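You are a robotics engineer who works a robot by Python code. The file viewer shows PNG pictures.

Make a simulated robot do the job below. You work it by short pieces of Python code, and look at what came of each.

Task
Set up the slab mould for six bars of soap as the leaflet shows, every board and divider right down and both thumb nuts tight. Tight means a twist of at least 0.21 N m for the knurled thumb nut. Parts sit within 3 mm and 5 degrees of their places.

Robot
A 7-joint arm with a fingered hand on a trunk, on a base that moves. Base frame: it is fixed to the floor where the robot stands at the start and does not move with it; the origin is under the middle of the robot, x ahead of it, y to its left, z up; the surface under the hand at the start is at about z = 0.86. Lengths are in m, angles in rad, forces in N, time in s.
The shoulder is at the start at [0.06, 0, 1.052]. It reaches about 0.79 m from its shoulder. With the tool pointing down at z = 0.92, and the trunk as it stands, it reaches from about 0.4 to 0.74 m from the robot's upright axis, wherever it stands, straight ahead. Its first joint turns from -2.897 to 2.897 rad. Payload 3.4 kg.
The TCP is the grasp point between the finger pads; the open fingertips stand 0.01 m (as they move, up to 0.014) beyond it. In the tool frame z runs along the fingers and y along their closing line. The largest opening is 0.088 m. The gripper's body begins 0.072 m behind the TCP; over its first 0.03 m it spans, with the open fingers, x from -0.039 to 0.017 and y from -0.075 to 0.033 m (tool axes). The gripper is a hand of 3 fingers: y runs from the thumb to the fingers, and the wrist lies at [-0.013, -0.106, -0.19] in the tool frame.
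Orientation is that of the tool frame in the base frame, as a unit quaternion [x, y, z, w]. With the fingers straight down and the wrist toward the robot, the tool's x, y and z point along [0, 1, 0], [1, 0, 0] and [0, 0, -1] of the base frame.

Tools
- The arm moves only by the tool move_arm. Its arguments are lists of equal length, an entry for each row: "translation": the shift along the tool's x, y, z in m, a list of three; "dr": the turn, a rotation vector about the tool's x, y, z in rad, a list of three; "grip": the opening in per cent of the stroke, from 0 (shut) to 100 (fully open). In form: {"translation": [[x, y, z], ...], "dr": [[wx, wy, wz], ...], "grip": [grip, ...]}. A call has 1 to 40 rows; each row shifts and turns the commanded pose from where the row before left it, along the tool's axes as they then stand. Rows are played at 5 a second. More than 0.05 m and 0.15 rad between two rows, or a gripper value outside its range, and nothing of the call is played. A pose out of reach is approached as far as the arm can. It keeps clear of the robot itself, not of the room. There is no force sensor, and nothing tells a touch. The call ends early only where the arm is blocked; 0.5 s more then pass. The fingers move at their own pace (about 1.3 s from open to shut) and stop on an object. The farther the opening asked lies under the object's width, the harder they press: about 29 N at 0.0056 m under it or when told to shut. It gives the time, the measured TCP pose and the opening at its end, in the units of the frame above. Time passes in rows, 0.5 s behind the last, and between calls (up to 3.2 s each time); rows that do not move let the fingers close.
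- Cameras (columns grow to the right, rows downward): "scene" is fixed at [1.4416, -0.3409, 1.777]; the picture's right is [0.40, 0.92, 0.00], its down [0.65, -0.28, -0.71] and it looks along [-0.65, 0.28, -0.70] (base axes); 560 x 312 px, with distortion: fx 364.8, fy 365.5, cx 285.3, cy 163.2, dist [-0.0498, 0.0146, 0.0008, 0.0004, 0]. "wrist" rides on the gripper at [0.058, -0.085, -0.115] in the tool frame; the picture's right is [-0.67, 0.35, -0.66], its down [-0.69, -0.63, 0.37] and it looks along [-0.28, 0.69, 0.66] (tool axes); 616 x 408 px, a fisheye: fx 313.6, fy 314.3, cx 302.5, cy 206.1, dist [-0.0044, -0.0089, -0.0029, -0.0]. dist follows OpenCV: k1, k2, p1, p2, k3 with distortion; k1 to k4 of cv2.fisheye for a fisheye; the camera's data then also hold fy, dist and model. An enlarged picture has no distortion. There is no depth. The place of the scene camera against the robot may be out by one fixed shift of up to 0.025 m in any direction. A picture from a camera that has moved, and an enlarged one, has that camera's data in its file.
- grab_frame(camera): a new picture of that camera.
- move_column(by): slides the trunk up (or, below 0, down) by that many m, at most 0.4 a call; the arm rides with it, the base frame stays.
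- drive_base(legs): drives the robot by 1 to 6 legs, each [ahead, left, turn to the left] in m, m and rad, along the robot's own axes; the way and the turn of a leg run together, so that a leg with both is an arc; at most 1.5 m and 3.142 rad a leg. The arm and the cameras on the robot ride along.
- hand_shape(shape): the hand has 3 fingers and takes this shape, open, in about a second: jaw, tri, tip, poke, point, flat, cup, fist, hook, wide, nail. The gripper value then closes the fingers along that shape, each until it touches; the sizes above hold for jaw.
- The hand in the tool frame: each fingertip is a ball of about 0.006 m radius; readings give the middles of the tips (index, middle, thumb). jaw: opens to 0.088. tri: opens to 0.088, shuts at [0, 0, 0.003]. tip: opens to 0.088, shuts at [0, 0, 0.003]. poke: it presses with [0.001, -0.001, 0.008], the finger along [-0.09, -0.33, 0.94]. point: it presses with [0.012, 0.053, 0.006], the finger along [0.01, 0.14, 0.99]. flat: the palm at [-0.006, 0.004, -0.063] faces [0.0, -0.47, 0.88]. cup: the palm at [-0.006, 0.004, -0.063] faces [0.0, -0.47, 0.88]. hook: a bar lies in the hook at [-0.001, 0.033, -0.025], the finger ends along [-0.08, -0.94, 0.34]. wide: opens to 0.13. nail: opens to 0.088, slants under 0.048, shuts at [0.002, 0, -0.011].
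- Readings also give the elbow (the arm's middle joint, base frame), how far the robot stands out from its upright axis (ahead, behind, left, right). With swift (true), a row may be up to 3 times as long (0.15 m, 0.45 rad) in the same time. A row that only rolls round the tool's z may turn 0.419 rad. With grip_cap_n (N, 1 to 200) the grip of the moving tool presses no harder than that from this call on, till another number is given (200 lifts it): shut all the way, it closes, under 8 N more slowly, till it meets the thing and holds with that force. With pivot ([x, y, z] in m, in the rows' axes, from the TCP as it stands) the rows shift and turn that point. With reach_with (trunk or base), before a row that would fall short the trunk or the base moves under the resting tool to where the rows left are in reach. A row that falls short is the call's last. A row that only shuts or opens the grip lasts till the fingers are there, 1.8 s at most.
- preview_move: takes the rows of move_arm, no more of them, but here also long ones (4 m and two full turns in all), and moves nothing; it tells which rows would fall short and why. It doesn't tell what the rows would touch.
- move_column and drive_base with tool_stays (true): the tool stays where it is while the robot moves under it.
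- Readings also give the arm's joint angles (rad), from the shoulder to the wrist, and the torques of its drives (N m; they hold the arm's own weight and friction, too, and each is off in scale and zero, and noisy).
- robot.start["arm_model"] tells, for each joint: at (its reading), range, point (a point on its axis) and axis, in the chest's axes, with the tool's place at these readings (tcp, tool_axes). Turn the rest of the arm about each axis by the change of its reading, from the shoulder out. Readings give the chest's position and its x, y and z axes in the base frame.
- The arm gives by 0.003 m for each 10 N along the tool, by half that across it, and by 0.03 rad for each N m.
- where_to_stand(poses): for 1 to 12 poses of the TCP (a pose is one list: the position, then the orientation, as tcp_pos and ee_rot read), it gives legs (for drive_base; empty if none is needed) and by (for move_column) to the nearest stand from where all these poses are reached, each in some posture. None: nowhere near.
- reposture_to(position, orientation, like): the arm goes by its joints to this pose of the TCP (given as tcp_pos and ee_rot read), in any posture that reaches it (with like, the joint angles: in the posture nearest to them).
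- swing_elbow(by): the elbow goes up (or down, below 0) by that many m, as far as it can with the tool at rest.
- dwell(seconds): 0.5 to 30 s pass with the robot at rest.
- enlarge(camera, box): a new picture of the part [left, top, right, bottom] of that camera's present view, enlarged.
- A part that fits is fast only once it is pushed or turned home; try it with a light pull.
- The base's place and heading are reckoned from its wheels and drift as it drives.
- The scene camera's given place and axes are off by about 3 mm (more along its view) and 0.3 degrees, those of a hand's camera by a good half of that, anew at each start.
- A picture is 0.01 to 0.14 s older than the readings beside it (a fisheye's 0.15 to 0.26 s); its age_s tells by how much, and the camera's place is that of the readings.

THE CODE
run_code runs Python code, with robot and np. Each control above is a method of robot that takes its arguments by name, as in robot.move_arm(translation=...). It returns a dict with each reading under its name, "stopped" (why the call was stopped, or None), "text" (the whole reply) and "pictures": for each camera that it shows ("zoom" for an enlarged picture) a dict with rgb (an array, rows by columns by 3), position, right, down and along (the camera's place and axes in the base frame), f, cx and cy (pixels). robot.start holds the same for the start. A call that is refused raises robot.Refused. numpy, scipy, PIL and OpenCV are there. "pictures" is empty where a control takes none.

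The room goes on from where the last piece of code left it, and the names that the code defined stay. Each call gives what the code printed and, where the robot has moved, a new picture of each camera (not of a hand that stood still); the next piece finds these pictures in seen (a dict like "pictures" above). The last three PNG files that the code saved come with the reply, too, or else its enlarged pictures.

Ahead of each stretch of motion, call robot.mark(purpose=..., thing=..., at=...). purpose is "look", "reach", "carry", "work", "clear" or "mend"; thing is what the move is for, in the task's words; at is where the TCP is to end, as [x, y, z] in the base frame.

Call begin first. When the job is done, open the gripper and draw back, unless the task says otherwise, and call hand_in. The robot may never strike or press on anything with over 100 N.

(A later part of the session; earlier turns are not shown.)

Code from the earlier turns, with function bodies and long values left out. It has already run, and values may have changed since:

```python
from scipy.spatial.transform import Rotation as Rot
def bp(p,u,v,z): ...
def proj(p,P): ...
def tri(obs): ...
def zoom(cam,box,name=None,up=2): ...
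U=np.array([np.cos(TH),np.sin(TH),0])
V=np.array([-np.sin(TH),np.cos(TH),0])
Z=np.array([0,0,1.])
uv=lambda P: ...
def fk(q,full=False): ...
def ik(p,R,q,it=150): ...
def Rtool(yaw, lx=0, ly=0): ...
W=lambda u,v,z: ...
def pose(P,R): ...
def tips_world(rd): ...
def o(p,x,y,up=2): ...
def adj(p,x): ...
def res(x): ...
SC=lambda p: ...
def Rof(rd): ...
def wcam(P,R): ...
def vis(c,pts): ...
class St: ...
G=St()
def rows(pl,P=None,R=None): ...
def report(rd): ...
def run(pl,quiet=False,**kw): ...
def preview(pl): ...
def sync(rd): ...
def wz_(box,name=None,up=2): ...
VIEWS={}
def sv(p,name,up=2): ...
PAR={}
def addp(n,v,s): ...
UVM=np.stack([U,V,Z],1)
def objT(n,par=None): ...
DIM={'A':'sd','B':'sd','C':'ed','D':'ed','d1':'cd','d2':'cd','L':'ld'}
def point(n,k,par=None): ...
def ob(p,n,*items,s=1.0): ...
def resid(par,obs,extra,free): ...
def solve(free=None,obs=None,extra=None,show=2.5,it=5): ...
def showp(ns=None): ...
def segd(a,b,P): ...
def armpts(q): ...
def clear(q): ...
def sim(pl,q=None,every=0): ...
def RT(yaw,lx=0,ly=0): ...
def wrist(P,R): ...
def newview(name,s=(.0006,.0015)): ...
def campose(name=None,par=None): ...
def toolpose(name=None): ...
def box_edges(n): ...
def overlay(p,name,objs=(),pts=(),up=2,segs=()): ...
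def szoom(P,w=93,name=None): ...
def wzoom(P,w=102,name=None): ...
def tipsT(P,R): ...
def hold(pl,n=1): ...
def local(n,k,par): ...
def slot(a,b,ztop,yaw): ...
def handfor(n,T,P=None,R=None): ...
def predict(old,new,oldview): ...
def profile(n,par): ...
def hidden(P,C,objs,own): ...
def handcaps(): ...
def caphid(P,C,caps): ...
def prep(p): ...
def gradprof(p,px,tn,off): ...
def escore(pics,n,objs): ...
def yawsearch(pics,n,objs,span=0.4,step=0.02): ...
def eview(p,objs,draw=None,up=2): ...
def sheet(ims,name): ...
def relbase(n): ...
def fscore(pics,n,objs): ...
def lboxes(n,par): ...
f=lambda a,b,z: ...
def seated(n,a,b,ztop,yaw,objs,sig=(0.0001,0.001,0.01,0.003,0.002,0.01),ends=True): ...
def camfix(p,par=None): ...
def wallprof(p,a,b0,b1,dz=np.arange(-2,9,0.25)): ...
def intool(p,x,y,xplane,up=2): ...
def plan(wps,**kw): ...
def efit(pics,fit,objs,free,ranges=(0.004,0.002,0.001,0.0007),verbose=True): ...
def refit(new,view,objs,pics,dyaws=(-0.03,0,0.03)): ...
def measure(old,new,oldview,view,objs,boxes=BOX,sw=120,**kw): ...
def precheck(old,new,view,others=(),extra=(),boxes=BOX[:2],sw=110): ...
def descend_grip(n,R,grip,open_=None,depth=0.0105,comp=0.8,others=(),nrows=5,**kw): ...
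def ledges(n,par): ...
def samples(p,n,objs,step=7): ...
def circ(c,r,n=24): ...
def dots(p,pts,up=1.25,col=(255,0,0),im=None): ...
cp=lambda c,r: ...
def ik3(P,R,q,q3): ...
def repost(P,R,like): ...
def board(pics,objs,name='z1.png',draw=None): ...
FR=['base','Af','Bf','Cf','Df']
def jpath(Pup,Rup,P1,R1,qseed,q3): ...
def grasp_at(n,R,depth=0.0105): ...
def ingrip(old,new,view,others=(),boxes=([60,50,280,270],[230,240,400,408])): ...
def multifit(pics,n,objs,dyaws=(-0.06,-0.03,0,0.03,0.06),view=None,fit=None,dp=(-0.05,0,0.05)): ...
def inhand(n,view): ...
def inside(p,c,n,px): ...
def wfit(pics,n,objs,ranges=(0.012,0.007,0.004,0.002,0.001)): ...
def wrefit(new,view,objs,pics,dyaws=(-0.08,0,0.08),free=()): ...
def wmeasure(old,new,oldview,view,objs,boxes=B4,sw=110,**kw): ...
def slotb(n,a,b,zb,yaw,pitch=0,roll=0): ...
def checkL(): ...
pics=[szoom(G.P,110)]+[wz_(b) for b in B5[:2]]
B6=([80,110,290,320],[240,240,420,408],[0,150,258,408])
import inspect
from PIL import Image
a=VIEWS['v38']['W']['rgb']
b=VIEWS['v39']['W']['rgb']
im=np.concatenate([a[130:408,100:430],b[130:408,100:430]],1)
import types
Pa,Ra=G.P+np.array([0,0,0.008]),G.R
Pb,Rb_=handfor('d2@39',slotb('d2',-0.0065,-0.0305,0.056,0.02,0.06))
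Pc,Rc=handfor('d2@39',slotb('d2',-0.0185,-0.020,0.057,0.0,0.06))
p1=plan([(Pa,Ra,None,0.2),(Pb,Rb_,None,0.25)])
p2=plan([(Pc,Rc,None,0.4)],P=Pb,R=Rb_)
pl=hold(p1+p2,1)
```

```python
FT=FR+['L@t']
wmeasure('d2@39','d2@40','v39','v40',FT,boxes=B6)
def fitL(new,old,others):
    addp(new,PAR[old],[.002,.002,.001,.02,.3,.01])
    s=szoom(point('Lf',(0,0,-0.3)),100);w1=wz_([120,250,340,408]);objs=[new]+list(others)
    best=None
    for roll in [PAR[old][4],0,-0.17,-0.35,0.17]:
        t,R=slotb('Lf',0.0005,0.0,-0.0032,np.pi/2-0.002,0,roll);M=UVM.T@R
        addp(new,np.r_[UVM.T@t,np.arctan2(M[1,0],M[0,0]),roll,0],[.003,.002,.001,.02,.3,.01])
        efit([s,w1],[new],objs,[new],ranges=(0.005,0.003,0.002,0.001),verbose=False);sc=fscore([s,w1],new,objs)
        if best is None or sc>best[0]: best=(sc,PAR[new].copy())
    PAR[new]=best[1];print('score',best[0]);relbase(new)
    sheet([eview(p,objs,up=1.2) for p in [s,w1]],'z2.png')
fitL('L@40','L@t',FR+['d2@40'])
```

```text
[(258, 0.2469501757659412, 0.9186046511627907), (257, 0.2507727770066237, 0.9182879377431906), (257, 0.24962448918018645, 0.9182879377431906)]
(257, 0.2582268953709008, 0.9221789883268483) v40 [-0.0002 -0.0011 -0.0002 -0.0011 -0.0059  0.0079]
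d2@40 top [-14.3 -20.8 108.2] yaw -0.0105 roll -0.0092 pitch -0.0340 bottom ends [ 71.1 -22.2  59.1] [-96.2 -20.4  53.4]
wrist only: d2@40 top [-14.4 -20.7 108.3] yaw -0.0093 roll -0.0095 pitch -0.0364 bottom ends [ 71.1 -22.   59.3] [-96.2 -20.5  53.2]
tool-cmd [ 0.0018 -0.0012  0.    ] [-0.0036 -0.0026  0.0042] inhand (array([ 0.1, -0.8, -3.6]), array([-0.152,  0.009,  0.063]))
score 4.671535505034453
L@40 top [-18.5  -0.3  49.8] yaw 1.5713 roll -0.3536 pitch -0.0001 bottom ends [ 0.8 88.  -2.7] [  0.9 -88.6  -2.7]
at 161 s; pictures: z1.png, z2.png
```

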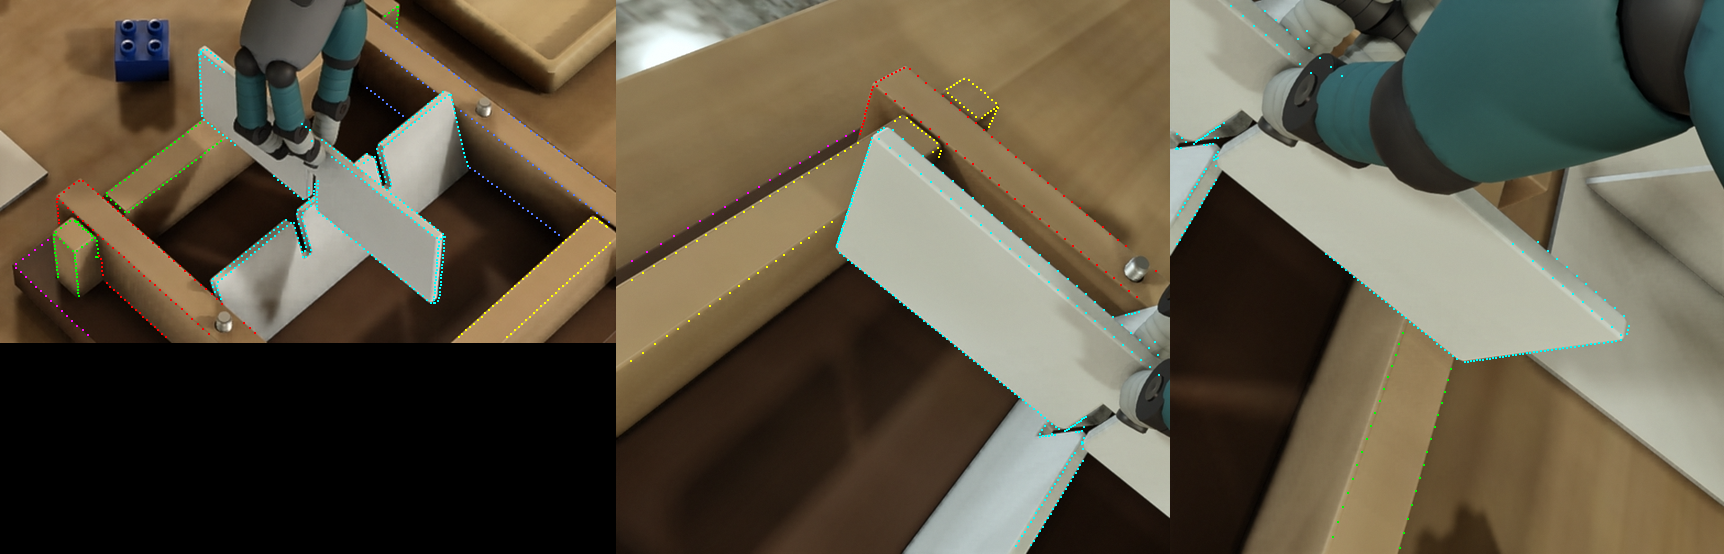

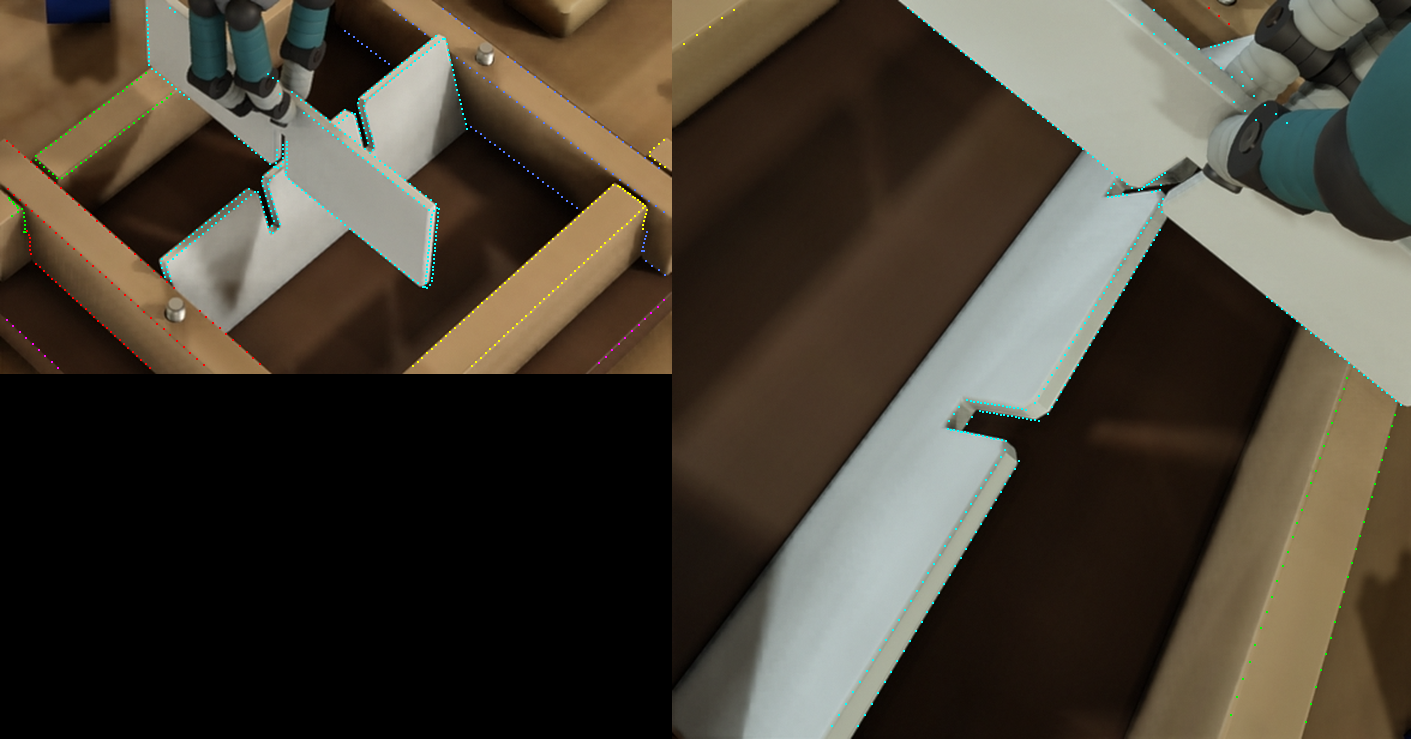

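```python
n='d2@40'
P1,R1=handfor(n,slotb('d2',-0.0184,-0.021,0.055,-0.005,-0.034,-0.009))
P2,R2=handfor(n,slotb('d2',-0.0182,-0.021,0.0448,-0.005,-0.030,-0.009))
P3,R3=handfor(n,slotb('d2',-0.009,-0.021,0.0440,-0.003,0.02,-0.005))
P4,R4=handfor(n,slotb('d2',0.0,-0.021,0.0420,0.0,0.05,0))
p1=plan([(P1,R1,None,0.25)]);p2=plan([(P2,R2,None,0.2)],P=P1,R=R1);p3=plan([(P3,R3,None,0.15),(P4,R4,None,0.15)],P=P2,R=R2)
pl=hold(p1+p2+p3,1)
for p,r,g in pl: print(uv(p-G.P)*1000)
sim(pl)
robot.mark(purpose='mend',thing='two-slot divider, set upright with the first cross divider',at=[float(x) for x in P4])
rd=run(pl)
```

```text
[-1.4585  0.0445 -0.3114]
[-4.4083  0.1344 -0.9412]
[-5.8427  0.1781 -1.2474]
[-5.7917  0.1786 -2.5666]
[-5.6467  0.1802 -6.3211]
[ -5.4987   0.1819 -10.1512]
[ -5.4491   0.1824 -11.4361]
[ -4.5848   0.1786 -11.4898]
[ -1.8348   0.1666 -11.6606]
[  2.0627   0.1489 -11.9175]
[  6.5515   0.1214 -12.3785]
[ 11.5802   0.0774 -13.2096]
[ 15.4168   0.0399 -13.9347]
[ 16.6287   0.0279 -14.1674]
[ 16.6287   0.0279 -14.1674]
rows 15 q [-0.23  1.08 -0.62  0.85 -0.11  1.14  1.56] err 0.0001 clear 0.198 cam 0.263 ext 0.549
t 164.4 stopped None uvz [ 0.8228 -0.3773  0.9731] err mm(uvz) [-2.1824 -0.4725 -1.2078] rot err [-0.0014  0.0014 -0.0021] gap 0.0
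  q [-0.236, 1.075, -0.628, 0.869, -0.115, 1.133, 1.557] tau [-0.02, -13.28, -2.75, -4.49, -0.52, -0.2, 0.06] elbow [ 0.4795 -0.2219  1.2059] chest z 1.1065
at 164 s; pictures: scene, wrist
```

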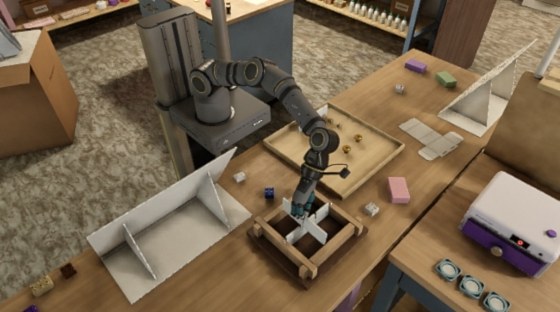

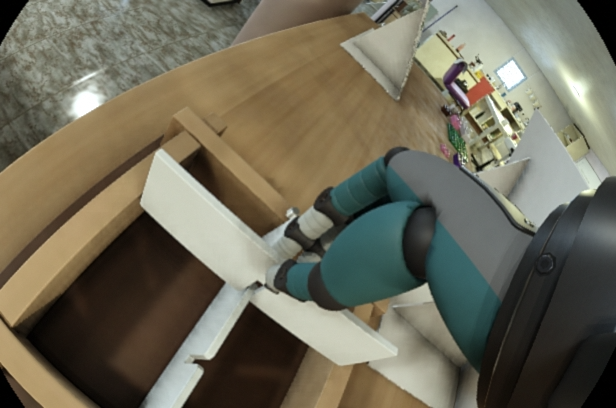

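```python
wmeasure('d2@40','d2@41','v40','v41',FR,boxes=B6)
fitL('L@41','L@40',FR+['d2@41'])
```

```text
[(253, 0.2656281172685572, 0.9446640316205533), (253, 0.27085898089153465, 0.9446640316205533), (252, 0.27950473392016284, 0.9444444444444444)]
(252, 0.2712470299936652, 0.9642857142857143) v41 [-0.0006 -0.0026  0.0009  0.0007 -0.0042  0.0045]
d2@41 top [ -0.1 -21.6  94.1] yaw -0.0040 roll -0.0012 pitch 0.0460 bottom ends [ 81.1 -22.   38.3] [-86.1 -21.3  46. ]
wrist only: d2@41 top [ -0.2 -21.7  94. ] yaw -0.0033 roll -0.0000 pitch 0.0448 bottom ends [ 81.  -21.9  38.3] [-86.2 -21.4  45.8]
tool-cmd [-0.001  -0.0019 -0.0001] [-0.0025 -0.0043  0.001 ] inhand (array([ 0.2, -0.9, -3.7]), array([-0.15 ,  0.007,  0.063]))
score 4.267685652719208
L@41 top [-2.5 -0.1 52.7] yaw 1.5734 roll -0.0619 pitch -0.0057 bottom ends [ 0.8 88.5 -2.7] [  1.2 -88.1  -3.7]
at 164 s; pictures: z1.png, z2.png
```

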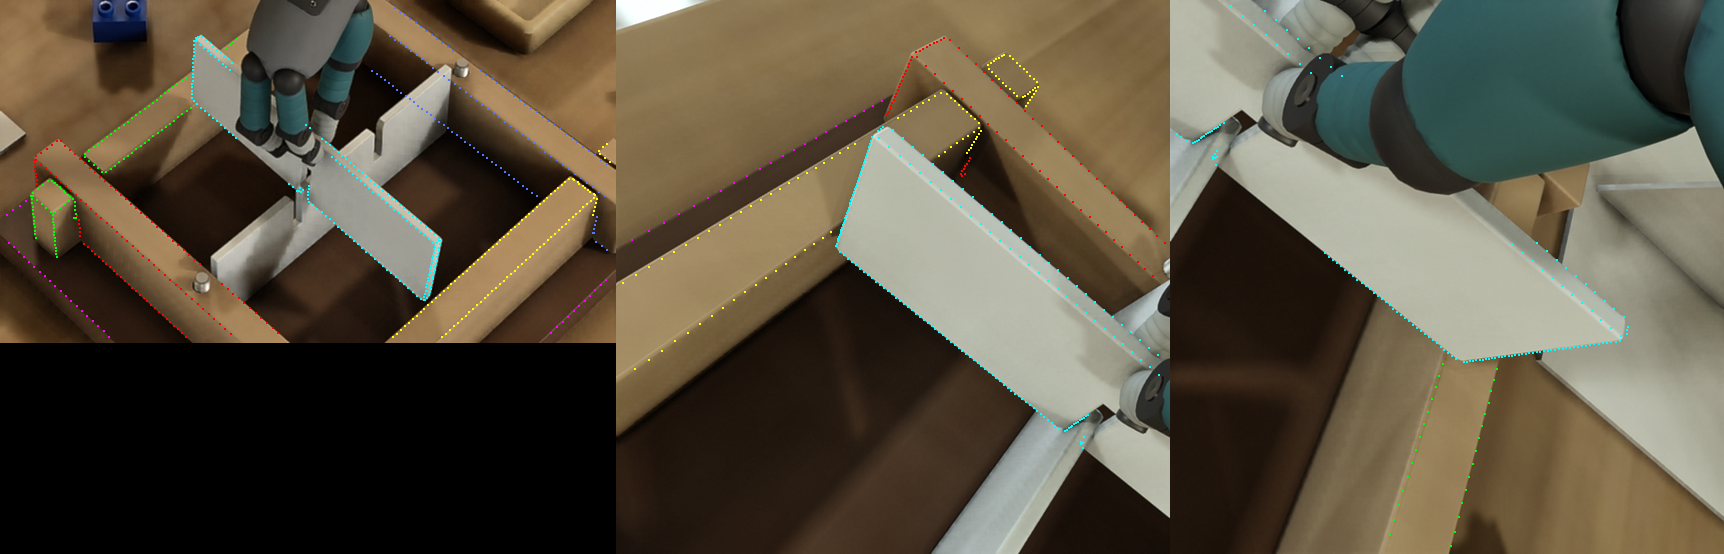

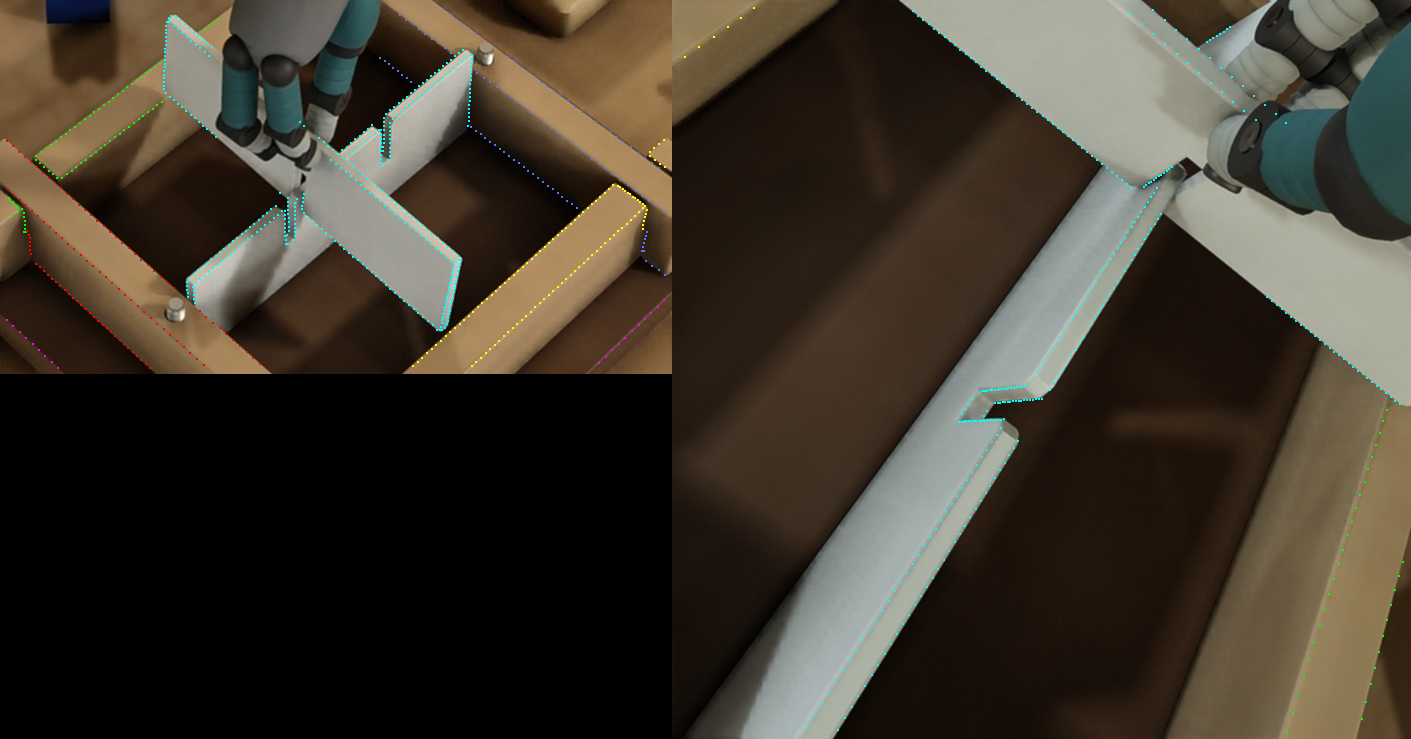

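```python
n='d2@41'
P1,R1=handfor(n,slotb('d2',0.0006,-0.0216,0.0415,0,0.044,0))
P2,R2=handfor(n,slotb('d2',0.0005,-0.0216,0.036,0,0.02,0))
P3,R3=handfor(n,slotb('d2',0.0003,-0.0216,0.031,0,0.003,0))
p1=plan([(P1,R1,None,0.2)]);p2=plan([(P2,R2,None,0.12),(P3,R3,None,0.12)],P=P1,R=R1)
pl=hold(p1+p2,1)
for p,r,g in pl: print(uv(p-G.P)*1000)
robot.mark(purpose='carry',thing='first cross divider',at=[float(x) for x in P3])
rd=run(pl)
```

```text
[ 0.7771  0.0093 -0.1651]
[ 2.2384  0.0268 -0.4754]
[ 3.0134  0.0361 -0.64  ]
[ 2.8972  0.0345 -1.1405]
[ 2.5236  0.0296 -2.7549]
[ 1.9114  0.0214 -5.4606]
[ 1.2816  0.0129 -8.3807]
[  0.862    0.0073 -10.3911]
[  0.7291   0.0056 -11.0346]
[  0.7291   0.0056 -11.0346]
t 166.6 stopped None uvz [ 0.825  -0.3771  0.9629] err mm(uvz) [-0.7221 -0.3513 -0.3732] rot err [-0.0037  0.0019  0.0006] gap 0.0
  q [-0.26, 1.063, -0.635, 0.948, -0.119, 1.04, 1.593] tau [-0.18, -12.41, -2.67, -4.13, -0.45, -0.33, 0.08] elbow [ 0.4761 -0.2185  1.2116] chest z 1.1065
at 167 s; pictures: scene, wrist
```

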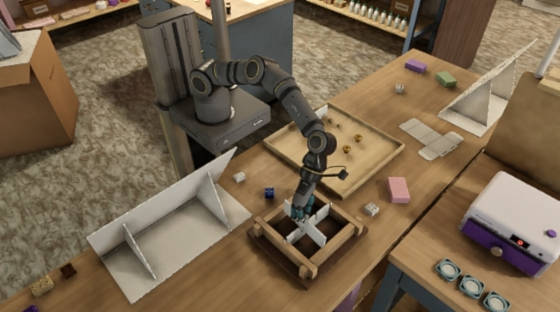

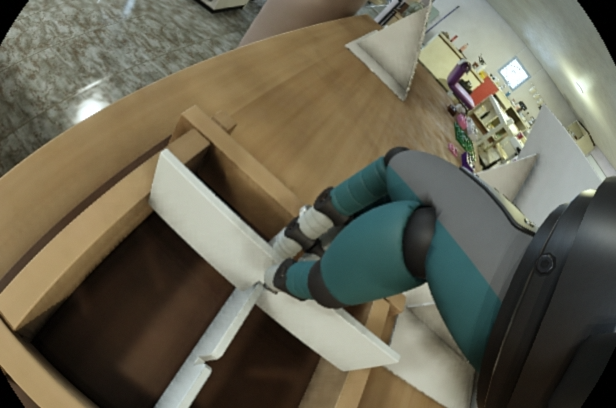

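```python
wmeasure('d2@41','d2@42','v41','v42',FR+['L@41'],boxes=B6)
fitL('L@42','L@41',FR+['d2@42'])
```

```text
[(244, 0.23579037340073278, 0.9836065573770492), (243, 0.24569618467970147, 0.9835390946502057), (243, 0.22585787636278917, 0.9794238683127572)]
(244, 0.25370015270545254, 0.9795081967213115) v42 [ 0.0011 -0.0013  0.0001 -0.0003 -0.0017  0.0014]
d2@42 top [  2.7 -20.8  83.1] yaw -0.0589 roll -0.0358 pitch 0.0482 bottom ends [ 83.5 -27.4  27.2] [-83.3 -17.6  35.3]
wrist only: d2@42 top [  2.7 -20.7  83.3] yaw -0.0588 roll -0.0359 pitch 0.0480 bottom ends [ 83.6 -27.3  27.4] [-83.3 -17.5  35.4]
tool-cmd [ 0.0013 -0.0013  0.0003] [-0.0042  0.0009  0.0022] inhand (array([ 0.1, -1.1, -3.4]), array([-0.19 , -0.035,  0.116]))
score 4.241363767965949
L@42 top [ 0.8  0.  53. ] yaw 1.5670 roll 0.0097 pitch 0.0001 bottom ends [ 0.6 88.3 -3. ] [ -0.1 -88.3  -2.9]
at 167 s; pictures: z1.png, z2.png
```

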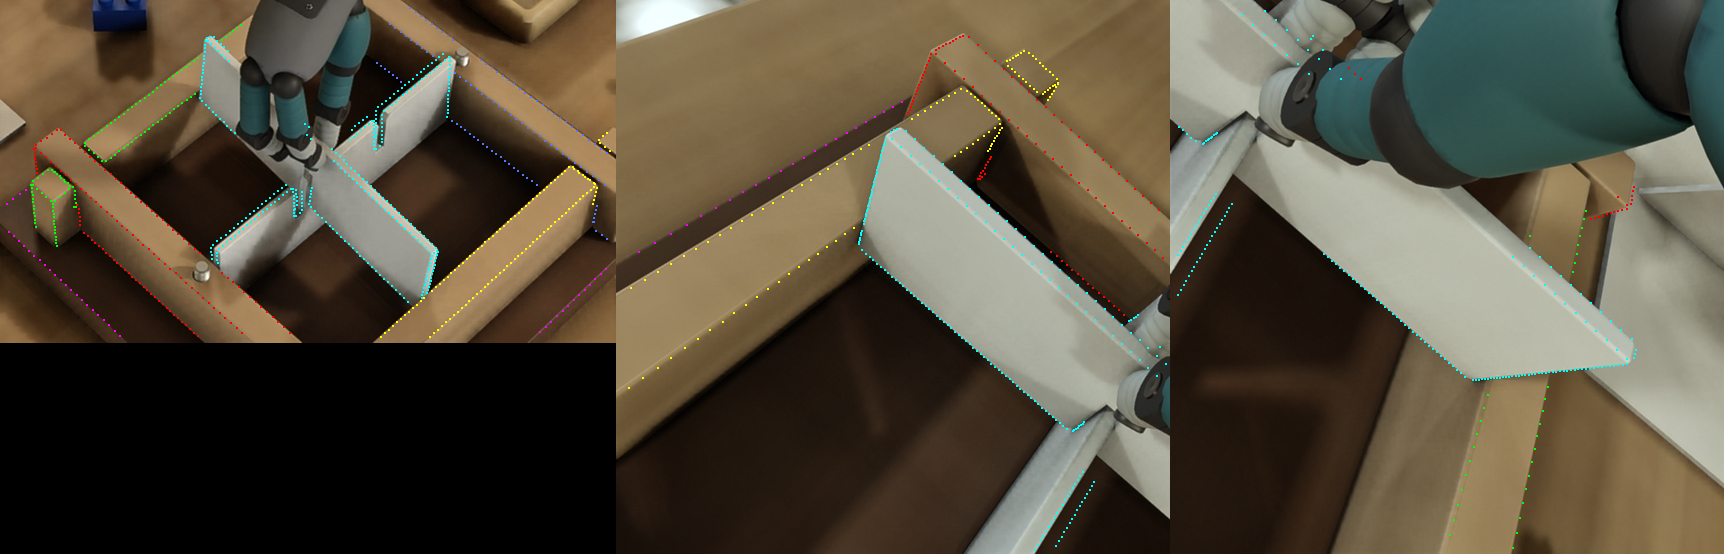

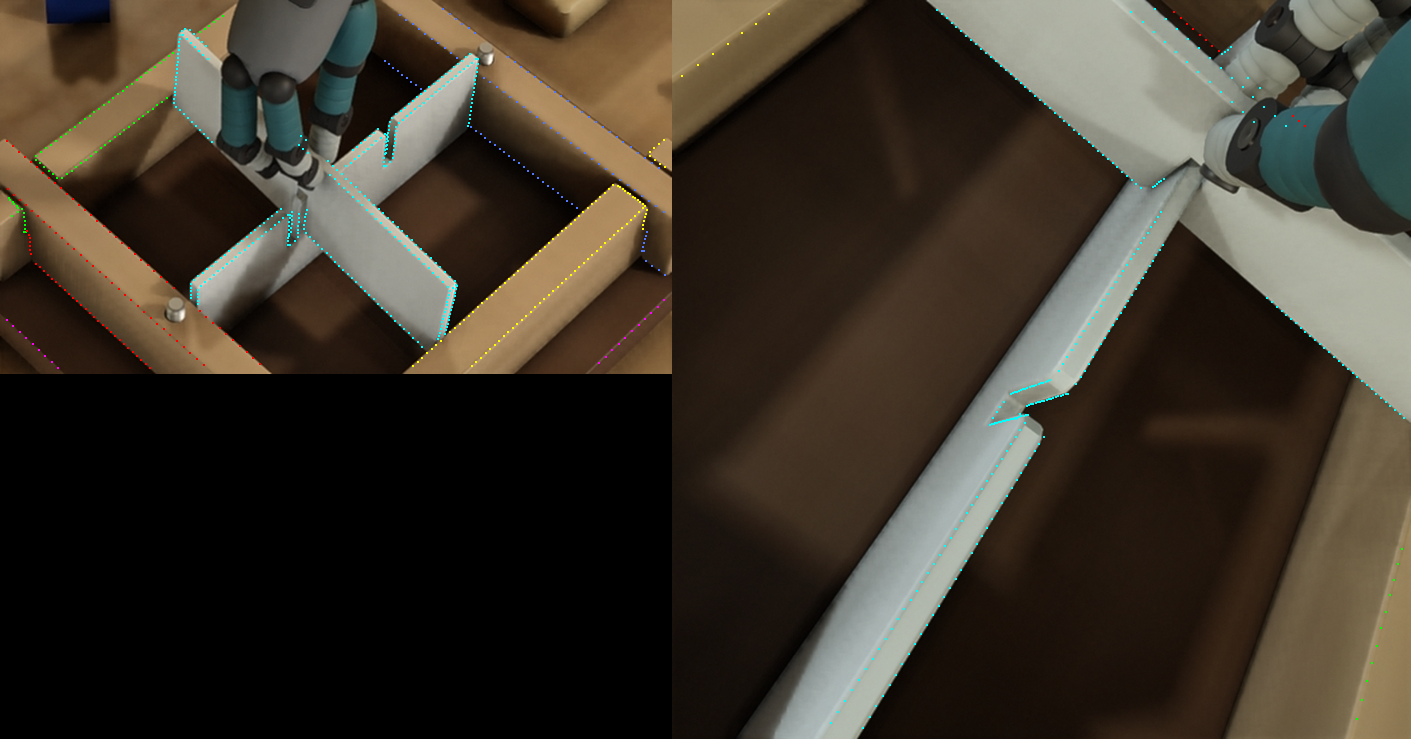

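```python
P1=G.P+W(-0.0018,0,0)-W(0,0,0)
P2=G.P-0.0018*U-0.0098*V-0.001*Z
P1=G.P-0.0018*U-0.001*V
pl=hold(plan([(P1,None,None,0.1),(P2,None,None,0.15)]),1)
for p,r,g in pl: print(uv(p-G.P)*1000)
rd=run(pl)
```

```text
[-0.3988 -0.4569 -0.0267]
[-1.2207 -2.4202 -0.198 ]
[-1.7186 -6.0505 -0.5791]
[-1.7969 -8.8797 -0.8956]
[-1.8 -9.8 -1. ]
[-1.8 -9.8 -1. ]
t 168.0 stopped None uvz [ 0.8242 -0.3875  0.9612] err mm(uvz) [ 0.2174 -0.9277 -1.0732] rot err [-0.0037  0.0021  0.0002] gap 0.0
  q [-0.246, 1.056, -0.637, 0.967, -0.119, 1.019, 1.581] tau [0.14, -12.36, -2.78, -4.39, -0.5, -0.21, 0.04] elbow [ 0.4762 -0.2236  1.2087] chest z 1.1065
at 168 s; pictures: scene, wrist
```

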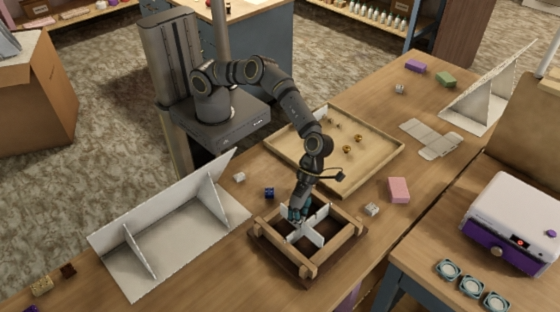

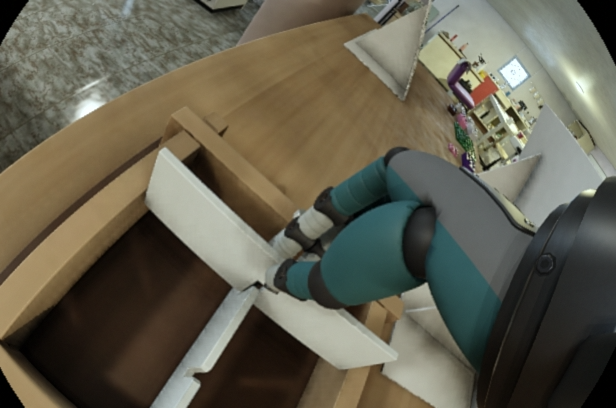

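```python
wmeasure('d2@42','d2@43','v42','v43',FR+['L@42'],boxes=B6)
fitL('L@43','L@42',FR+['d2@43'])
```

```text
[(223, 0.18304618270061207, 0.9327354260089686), (223, 0.18460366523787586, 0.9282511210762332), (223, 0.18186915516853183, 0.9282511210762332)]
(223, 0.17338606047711158, 0.9282511210762332) v43 [ 0.0014 -0.0011  0.0001 -0.0015  0.001  -0.0005]
d2@43 top [  0.3 -30.2  81.8] yaw -0.0348 roll -0.0095 pitch 0.0176 bottom ends [ 82.9 -33.5  28.3] [-84.3 -27.7  31.3]
wrist only: d2@43 top [  0.6 -30.3  81.6] yaw -0.0378 roll -0.0083 pitch 0.0224 bottom ends [ 83.  -33.9  27.8] [-84.2 -27.6  31.5]
tool-cmd [ 0.0012 -0.001  -0.0004] [-0.0044  0.003   0.0003] inhand (array([-0.3, -1.2, -3.9]), array([-0.157, -0.005,  0.096]))
score 4.2907302123852435
L@43 top [ 0.1 -0.2 52.9] yaw 1.5680 roll 0.0026 pitch 0.0022 bottom ends [ 0.2 87.9 -3.3] [ -0.3 -88.6  -2.9]
at 168 s; pictures: z1.png, z2.png
```

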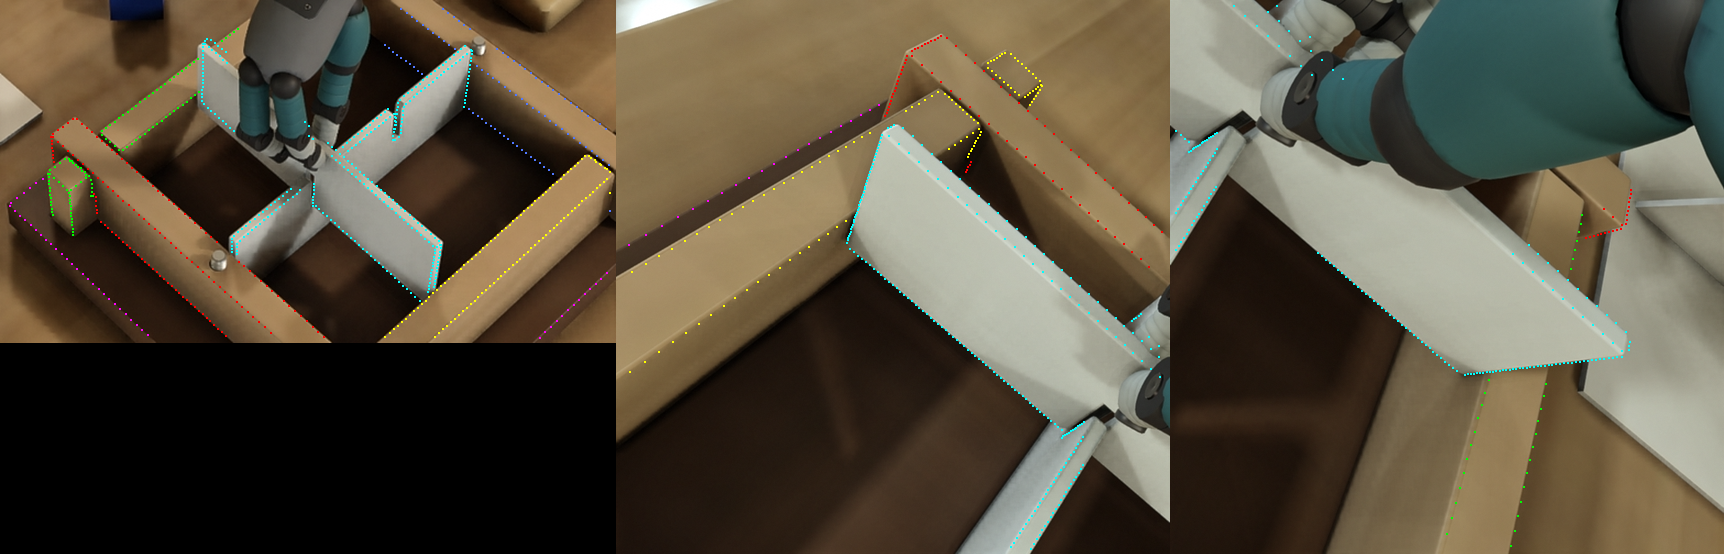

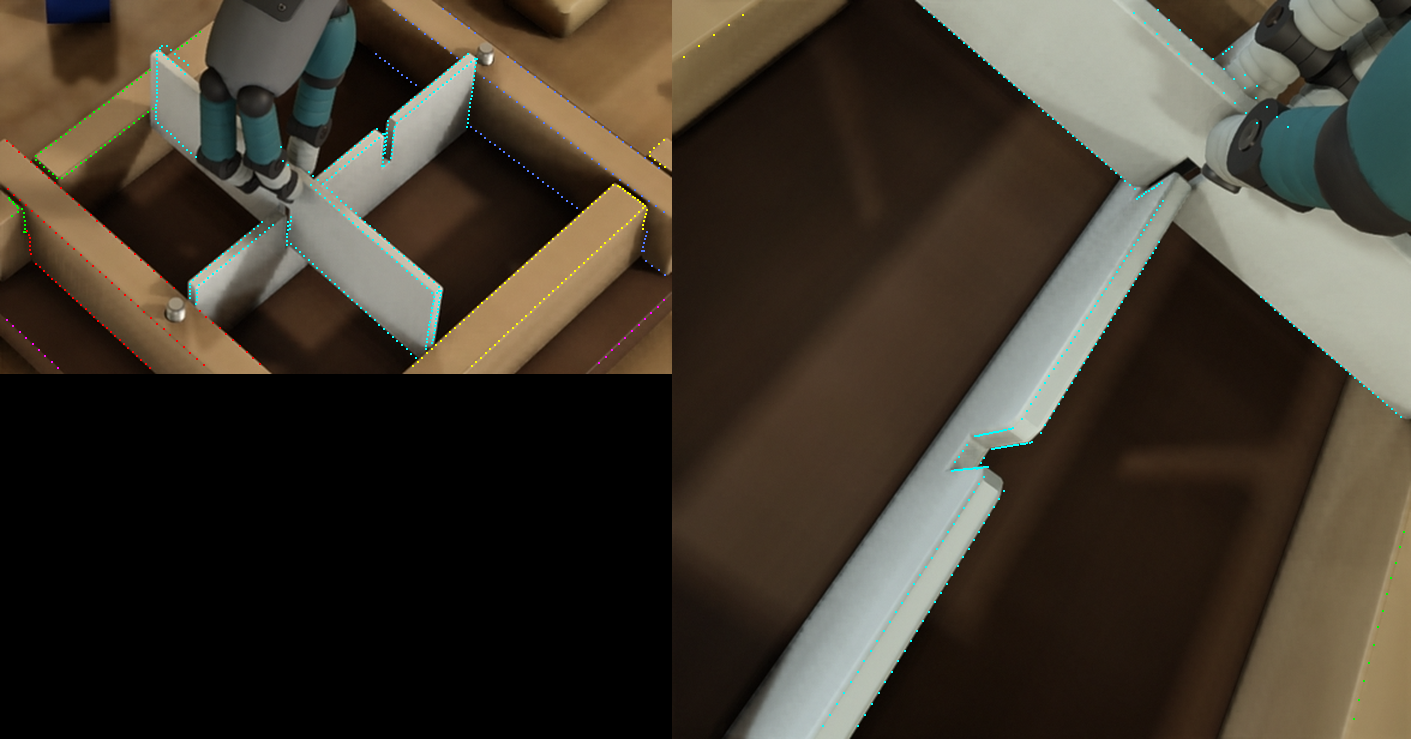

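```python
R1=Rot.from_rotvec([0,0,0.022]).as_matrix()@G.R
P1=G.P-0.0152*Z
pl=hold(plan([(P1,R1,None,0.15)]),1)
print(len(pl))
robot.mark(purpose='carry',thing='first cross divider',at=[float(x) for x in P1])
rd=run(pl)
```

```text
6
t 169.3 stopped None uvz [ 0.8245 -0.3874  0.9461] err mm(uvz) [ 0.569  -0.8479 -0.9732] rot err [-0.0027  0.0037 -0.0052] gap 0.0
  q [-0.25, 1.073, -0.632, 0.986, -0.12, 0.977, 1.585] tau [-0.02, -12.59, -2.81, -4.24, -0.47, -0.19, 0.05] elbow [ 0.4764 -0.2209  1.2084] chest z 1.1065
at 169 s; pictures: scene, wrist
```

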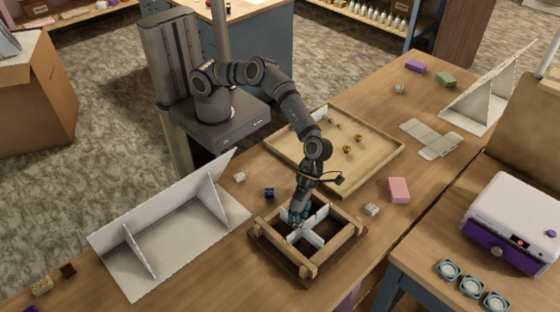

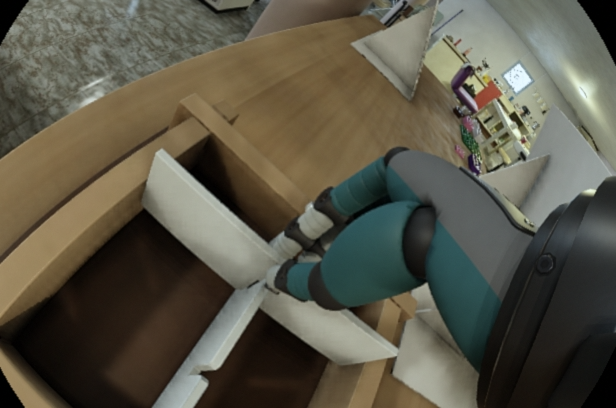

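```python
wmeasure('d2@43','d2@44','v43','v44',FR+['L@43'],boxes=B6)
print(G.rd['fingertips'])
```

```text
[(238, 0.23811806528401855, 0.9789915966386554), (238, 0.2201942685415472, 0.9789915966386554), (238, 0.22448023945463774, 0.9747899159663865)]
(238, 0.24633548841770644, 0.9873949579831933) v44 [ 0.0008 -0.0005  0.0005 -0.0032  0.0008  0.0019]
d2@44 top [  0.6 -30.5  67.2] yaw 0.0130 roll -0.0143 pitch 0.0130 bottom ends [ 83.6 -30.2  14.1] [-83.8 -32.4  16.3]
wrist only: d2@44 top [  0.5 -30.4  67.4] yaw 0.0139 roll -0.0153 pitch 0.0115 bottom ends [ 83.6 -30.   14.5] [-83.8 -32.3  16.4]
tool-cmd [ 0.0012 -0.0009  0.0006] [-0.0074  0.0025 -0.0043] inhand (array([-0. , -0.7, -3.4]), array([-0.153, -0.003,  0.065]))
[[0.005, 0.0059, 0.0035], [-0.0094, 0.0043, 0.0024], [-0.0002, -0.0066, 0.0024]]
at 169 s; pictures: z1.png
```

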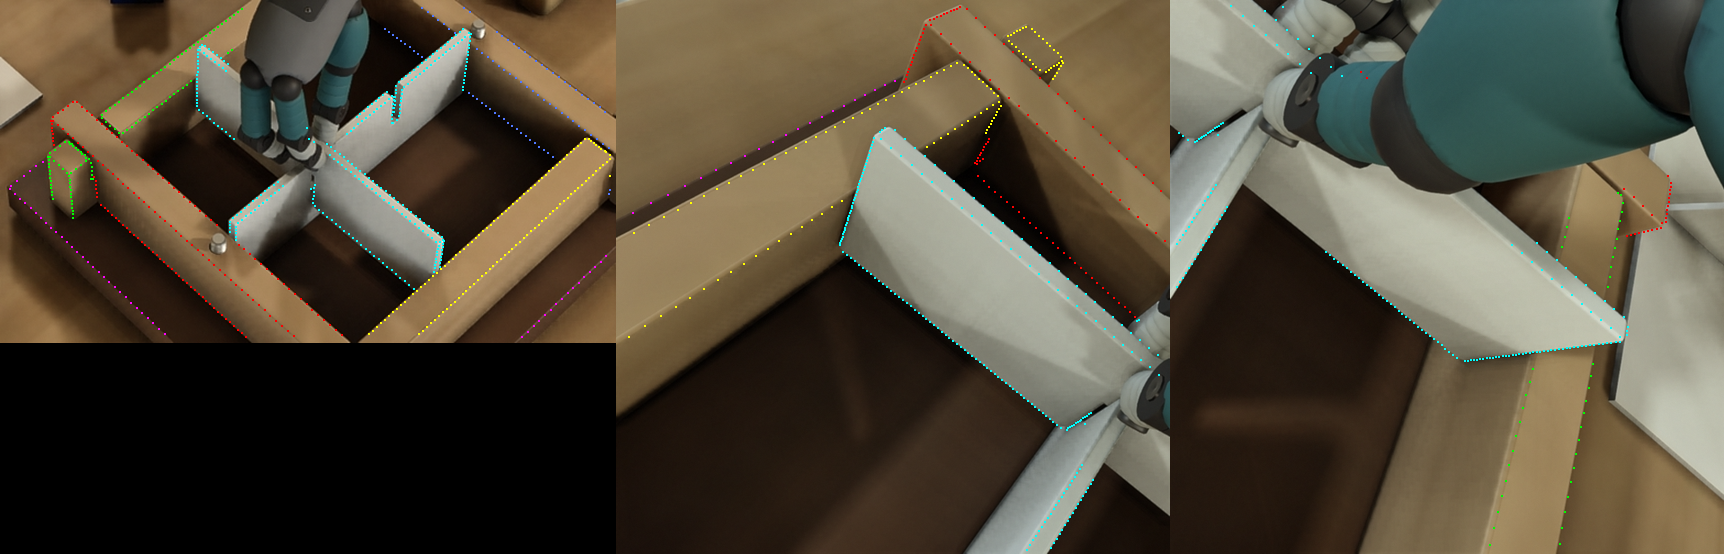

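```python
robot.mark(purpose='clear',thing='first cross divider',at=[float(x) for x in G.P])
pl=[[G.P,G.R,g] for g in (5.5,9.5,15,23)]
rd=run(pl);print(rd['fingertips'])
```

```text
t 171.4 stopped None uvz [ 0.8245 -0.3875  0.9463] err mm(uvz) [ 0.5333 -0.9414 -0.7732] rot err [-0.0027  0.0037 -0.0052] gap 0.0196
  q [-0.25, 1.073, -0.632, 0.986, -0.12, 0.977, 1.585] tau [-0.24, -12.56, -2.69, -3.92, -0.47, -0.16, 0.05] elbow [ 0.4764 -0.2209  1.2084] chest z 1.1065
[[0.0052, 0.0153, 0.0035], [-0.0089, 0.016, 0.0033], [-0.0005, -0.0161, 0.0024]]
at 171 s; pictures: scene, wrist
```

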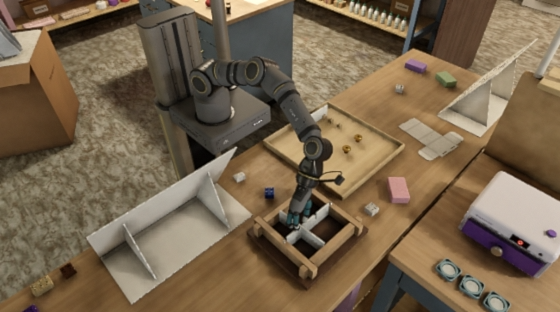

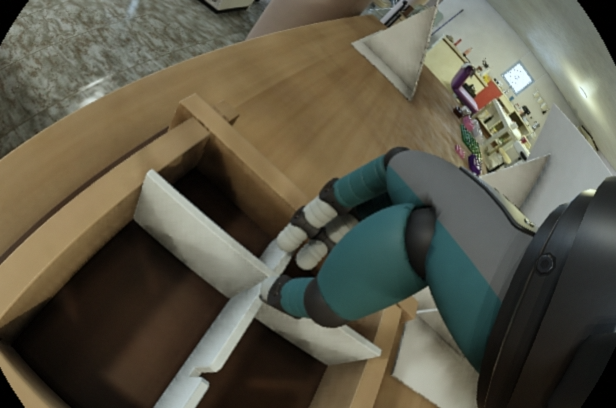

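```python
newview('v45')
t,R=slotb('d2',0.0,-0.0305,0.0003,0.01);M=UVM.T@R
addp('d2f',np.r_[UVM.T@t,np.arctan2(M[1,0],M[0,0]),0,0],[.003,.003,.01,.1,.1,.05])
pics=[szoom(point('d2f',(0,0,-0.6)),110)]+[wz_(b) for b in B6]
wrefit('d2f','v45',FR+['L@43'],pics)
```

```text
Traceback (most recent call last):
  File "code139", line 4, in <module>
    pics=[szoom(point('d2f',(0,0,-0.6)),110)]+[wz_(b) for b in B6]
                ~~~~~^^^^^^^^^^^^^^^^^^
  File "code21", line 44, in point
    t,R=objT(n,par);return t+R@local(n,k,par)
                               ~~~~~^^^^^^^^^
  File "code36", line 9, in local
    return _local(n,k,par)
  File "code21", line 40, in local
    return np.array(k)*par[DIM[n.split('@')[0]]]
                           ~~~^^^^^^^^^^^^^^^^^
KeyError: 'd2f'
at 171 s; pictures: none, as the robot has not moved
```

```python
DIM['d2f']=DIM['d2'];DIM['d1f']=DIM['d1']
addp('d2@45',PAR['d2f'],[.003,.003,.01,.1,.1,.05])
pics=[szoom(point('d2@45',(0,0,-0.6)),110)]+[wz_(b) for b in B6]
wrefit('d2@45','v45',FR+['L@43'],pics)
```

```text
[(239, 0.18047869809866823, 0.9916317991631799), (239, 0.1799296849675976, 0.9916317991631799), (239, 0.17779671384171075, 0.9916317991631799)]
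(239, 0.16978592869138437, 0.9916317991631799) v45 [ 0.0015 -0.0008 -0.0003 -0.0031  0.0006  0.002 ]
d2@45 top [  0.3 -30.7  52.6] yaw 0.0555 roll 0.0046 pitch 0.0003 bottom ends [ 83.8 -25.9   0.6] [-83.3 -35.1   0.6]
wrist only: d2@45 top [  0.4 -30.8  52.6] yaw 0.0547 roll 0.0048 pitch 0.0018 bottom ends [ 83.8 -25.9   0.4] [-83.3 -35.1   0.7]
tool-cmd [ 0.0017 -0.0015  0.    ] [-0.0074  0.0021 -0.0043] inhand (array([-2.7, -1.5, 10.3]), array([-0.14 ,  0.022,  0.026]))
at 171 s; pictures: z1.png
```

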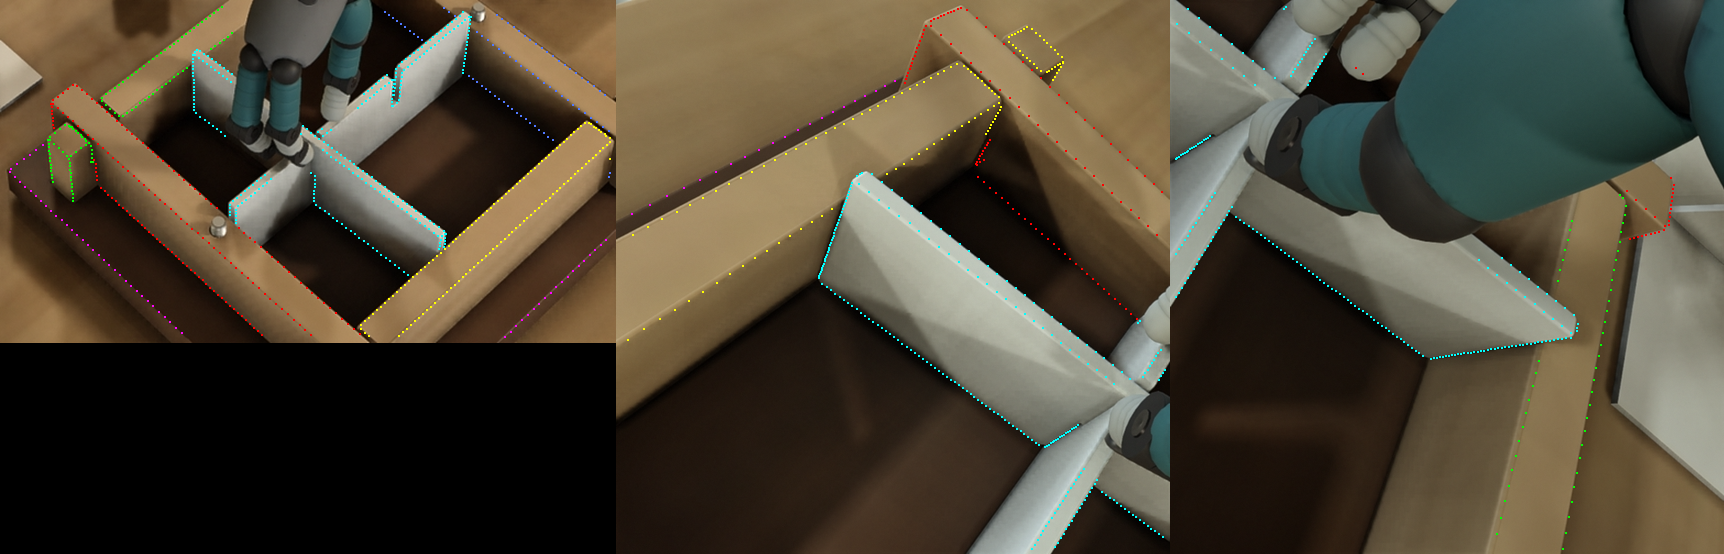

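```python
addp('d2f',PAR['d2@45'],[.001,.001,.001,.02,.02,.02]);addp('Lf',PAR['L@43'],[.001,.001,.001,.02,.02,.02])
FL=FR+['Lf'];FM=FL+['d2f']
print(PAR['d1'])
addp('d1@46',PAR['d1'][:4],[.003,.003,.0003,.03])
s=szoom(point('d1',(0,0,-0.3)),110)
print(efit([s],['d1@46'],['d1@46'],['d1@46'],ranges=(0.004,0.0025,0.0015,0.001)),PAR['d1@46'])
s2=szoom(W(0.60,0.04,0.89),130)
sheet([eview(s,['d1@46'],up=1.3),s2['rgb']],'z1.png')
Rd=RT(PAR['d1@46'][3]-np.pi/2,0,0.14)
Pg=grasp_at('d1@46',Rd,0.007);Ppre=Pg+0.028*Z
print(uv(Pg),uv(G.P),Rot.from_matrix(Rd@G.R.T).as_rotvec())
def mixR(R0,R1,f): return Rot.from_rotvec(f*Rot.from_matrix(R1@R0.T).as_rotvec()).as_matrix()@R0
pl=hold(plan([(G.P+0.04*Z,None,None,0.7),(W(0.76,-0.26,1.01),mixR(G.R,Rd,0.2),None),(W(0.53,-0.02,1.0),mixR(G.R,Rd,0.85),None),(Ppre,Rd,23,0.6)]),1)
sim(pl,every=2)
```

```text
[0.4704 0.0371 0.9197 1.5848]
   sc/d1@46 n74 0.34
None [0.4703 0.0374 0.9197 1.5813]
[0.4703 0.0385 0.9159] [ 0.824  -0.3866  0.9471] [0.0031 0.0145 1.4853]
0 [-0.25  1.06 -0.63  0.99 -0.12  0.98  1.58] 0.0 [0.19  0.283]
2 [-0.32  0.94 -0.65  1.09 -0.15  0.98  1.54] 0.0 [0.207 0.277]
4 [-0.55  0.74 -0.68  1.4  -0.24  0.87  1.56] 0.0 [0.221 0.287]
6 [-0.79  0.55 -0.72  1.67 -0.36  0.77  1.6 ] 0.0 [0.244 0.312]
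8 [-1.04  0.36 -0.77  1.93 -0.54  0.67  1.67] 0.0 [0.273 0.343]
10 [-1.28  0.19 -0.78  2.12 -0.74  0.64  1.78] 0.0 [0.314 0.39 ]
12 [-1.44  0.07 -0.72  2.24 -0.89  0.65  1.87] 0.0 [0.353 0.443]
14 [-1.53  0.04 -0.64  2.29 -0.95  0.63  1.92] 0.0 [0.353 0.489]
16 [-1.59  0.12 -0.59  2.31 -1.01  0.55  2.01] 0.0 [0.353 0.514]
18 [-1.63  0.2  -0.56  2.31 -1.07  0.48  2.11] 0.0 [0.353 0.533]
20 [-1.64  0.21 -0.55  2.31 -1.07  0.47  2.12] 0.0001 [0.353 0.536]
rows 21 q [-1.64  0.21 -0.55  2.31 -1.07  0.47  2.12] err 0.0001 clear 0.190 cam 0.277 ext 0.535
at 171 s; pictures: z1.png
```

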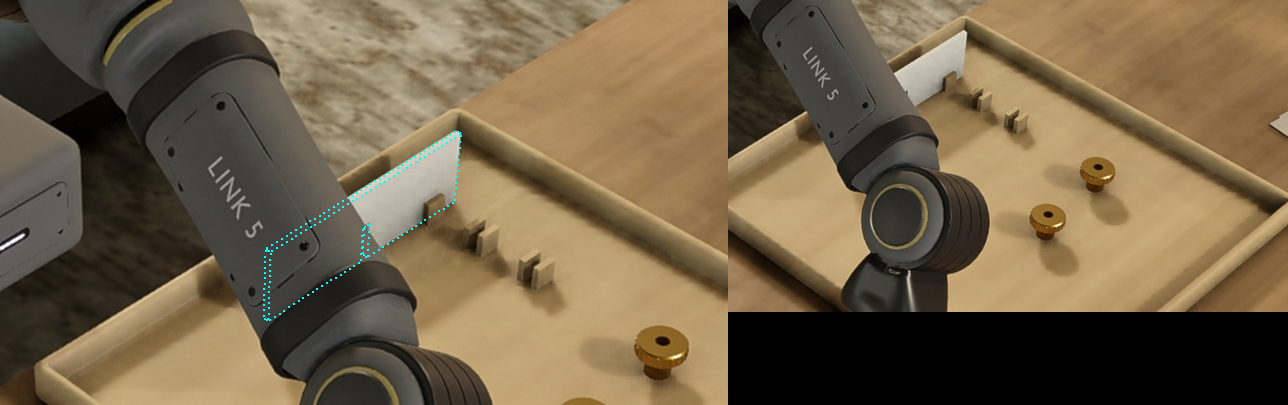

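```python
pv=robot.preview_move(**rows(pl));print(pv['text'][:600])
print([ (np.round(r['joint angles'],2), uv(np.array(r['tcp_pos'])).round(3)) for r in G.log[-22:] if uv(np.array(r['tcp_pos']))[0]<0.6])
```

```text
every row is in reach
fingertips at the last pose, as now bent (base frame): [[0.438, 0.214, 0.942], [0.443, 0.202, 0.94], [0.41, 0.198, 0.942]]
[(array([-1.25,  0.57, -0.32,  1.86, -0.79,  0.7 ,  1.55]), array([0.557, 0.04 , 0.918])), (array([-1.25,  0.57, -0.32,  1.86, -0.79,  0.7 ,  1.55]), array([0.557, 0.041, 0.917])), (array([-1.52,  0.28, -0.57,  2.22, -1.  ,  0.39,  1.95]), array([0.513, 0.038, 0.944])), (array([-1.56,  0.39, -0.62,  2.23, -1.09,  0.3 ,  2.1 ]), array([0.514, 0.039, 0.917])), (array([-1.56,  0.39, -0.62,  2.23, -1.09,  0.3 ,  2.1 ]), array([0.514, 0.039, 0.917])), (array([-1.53,  0.34, -0.59,  2.23, -1.05,  0.34,  2.03]), array([0.514, 0.039, 0.928]))]
at 171 s; pictures: scene, wrist
```

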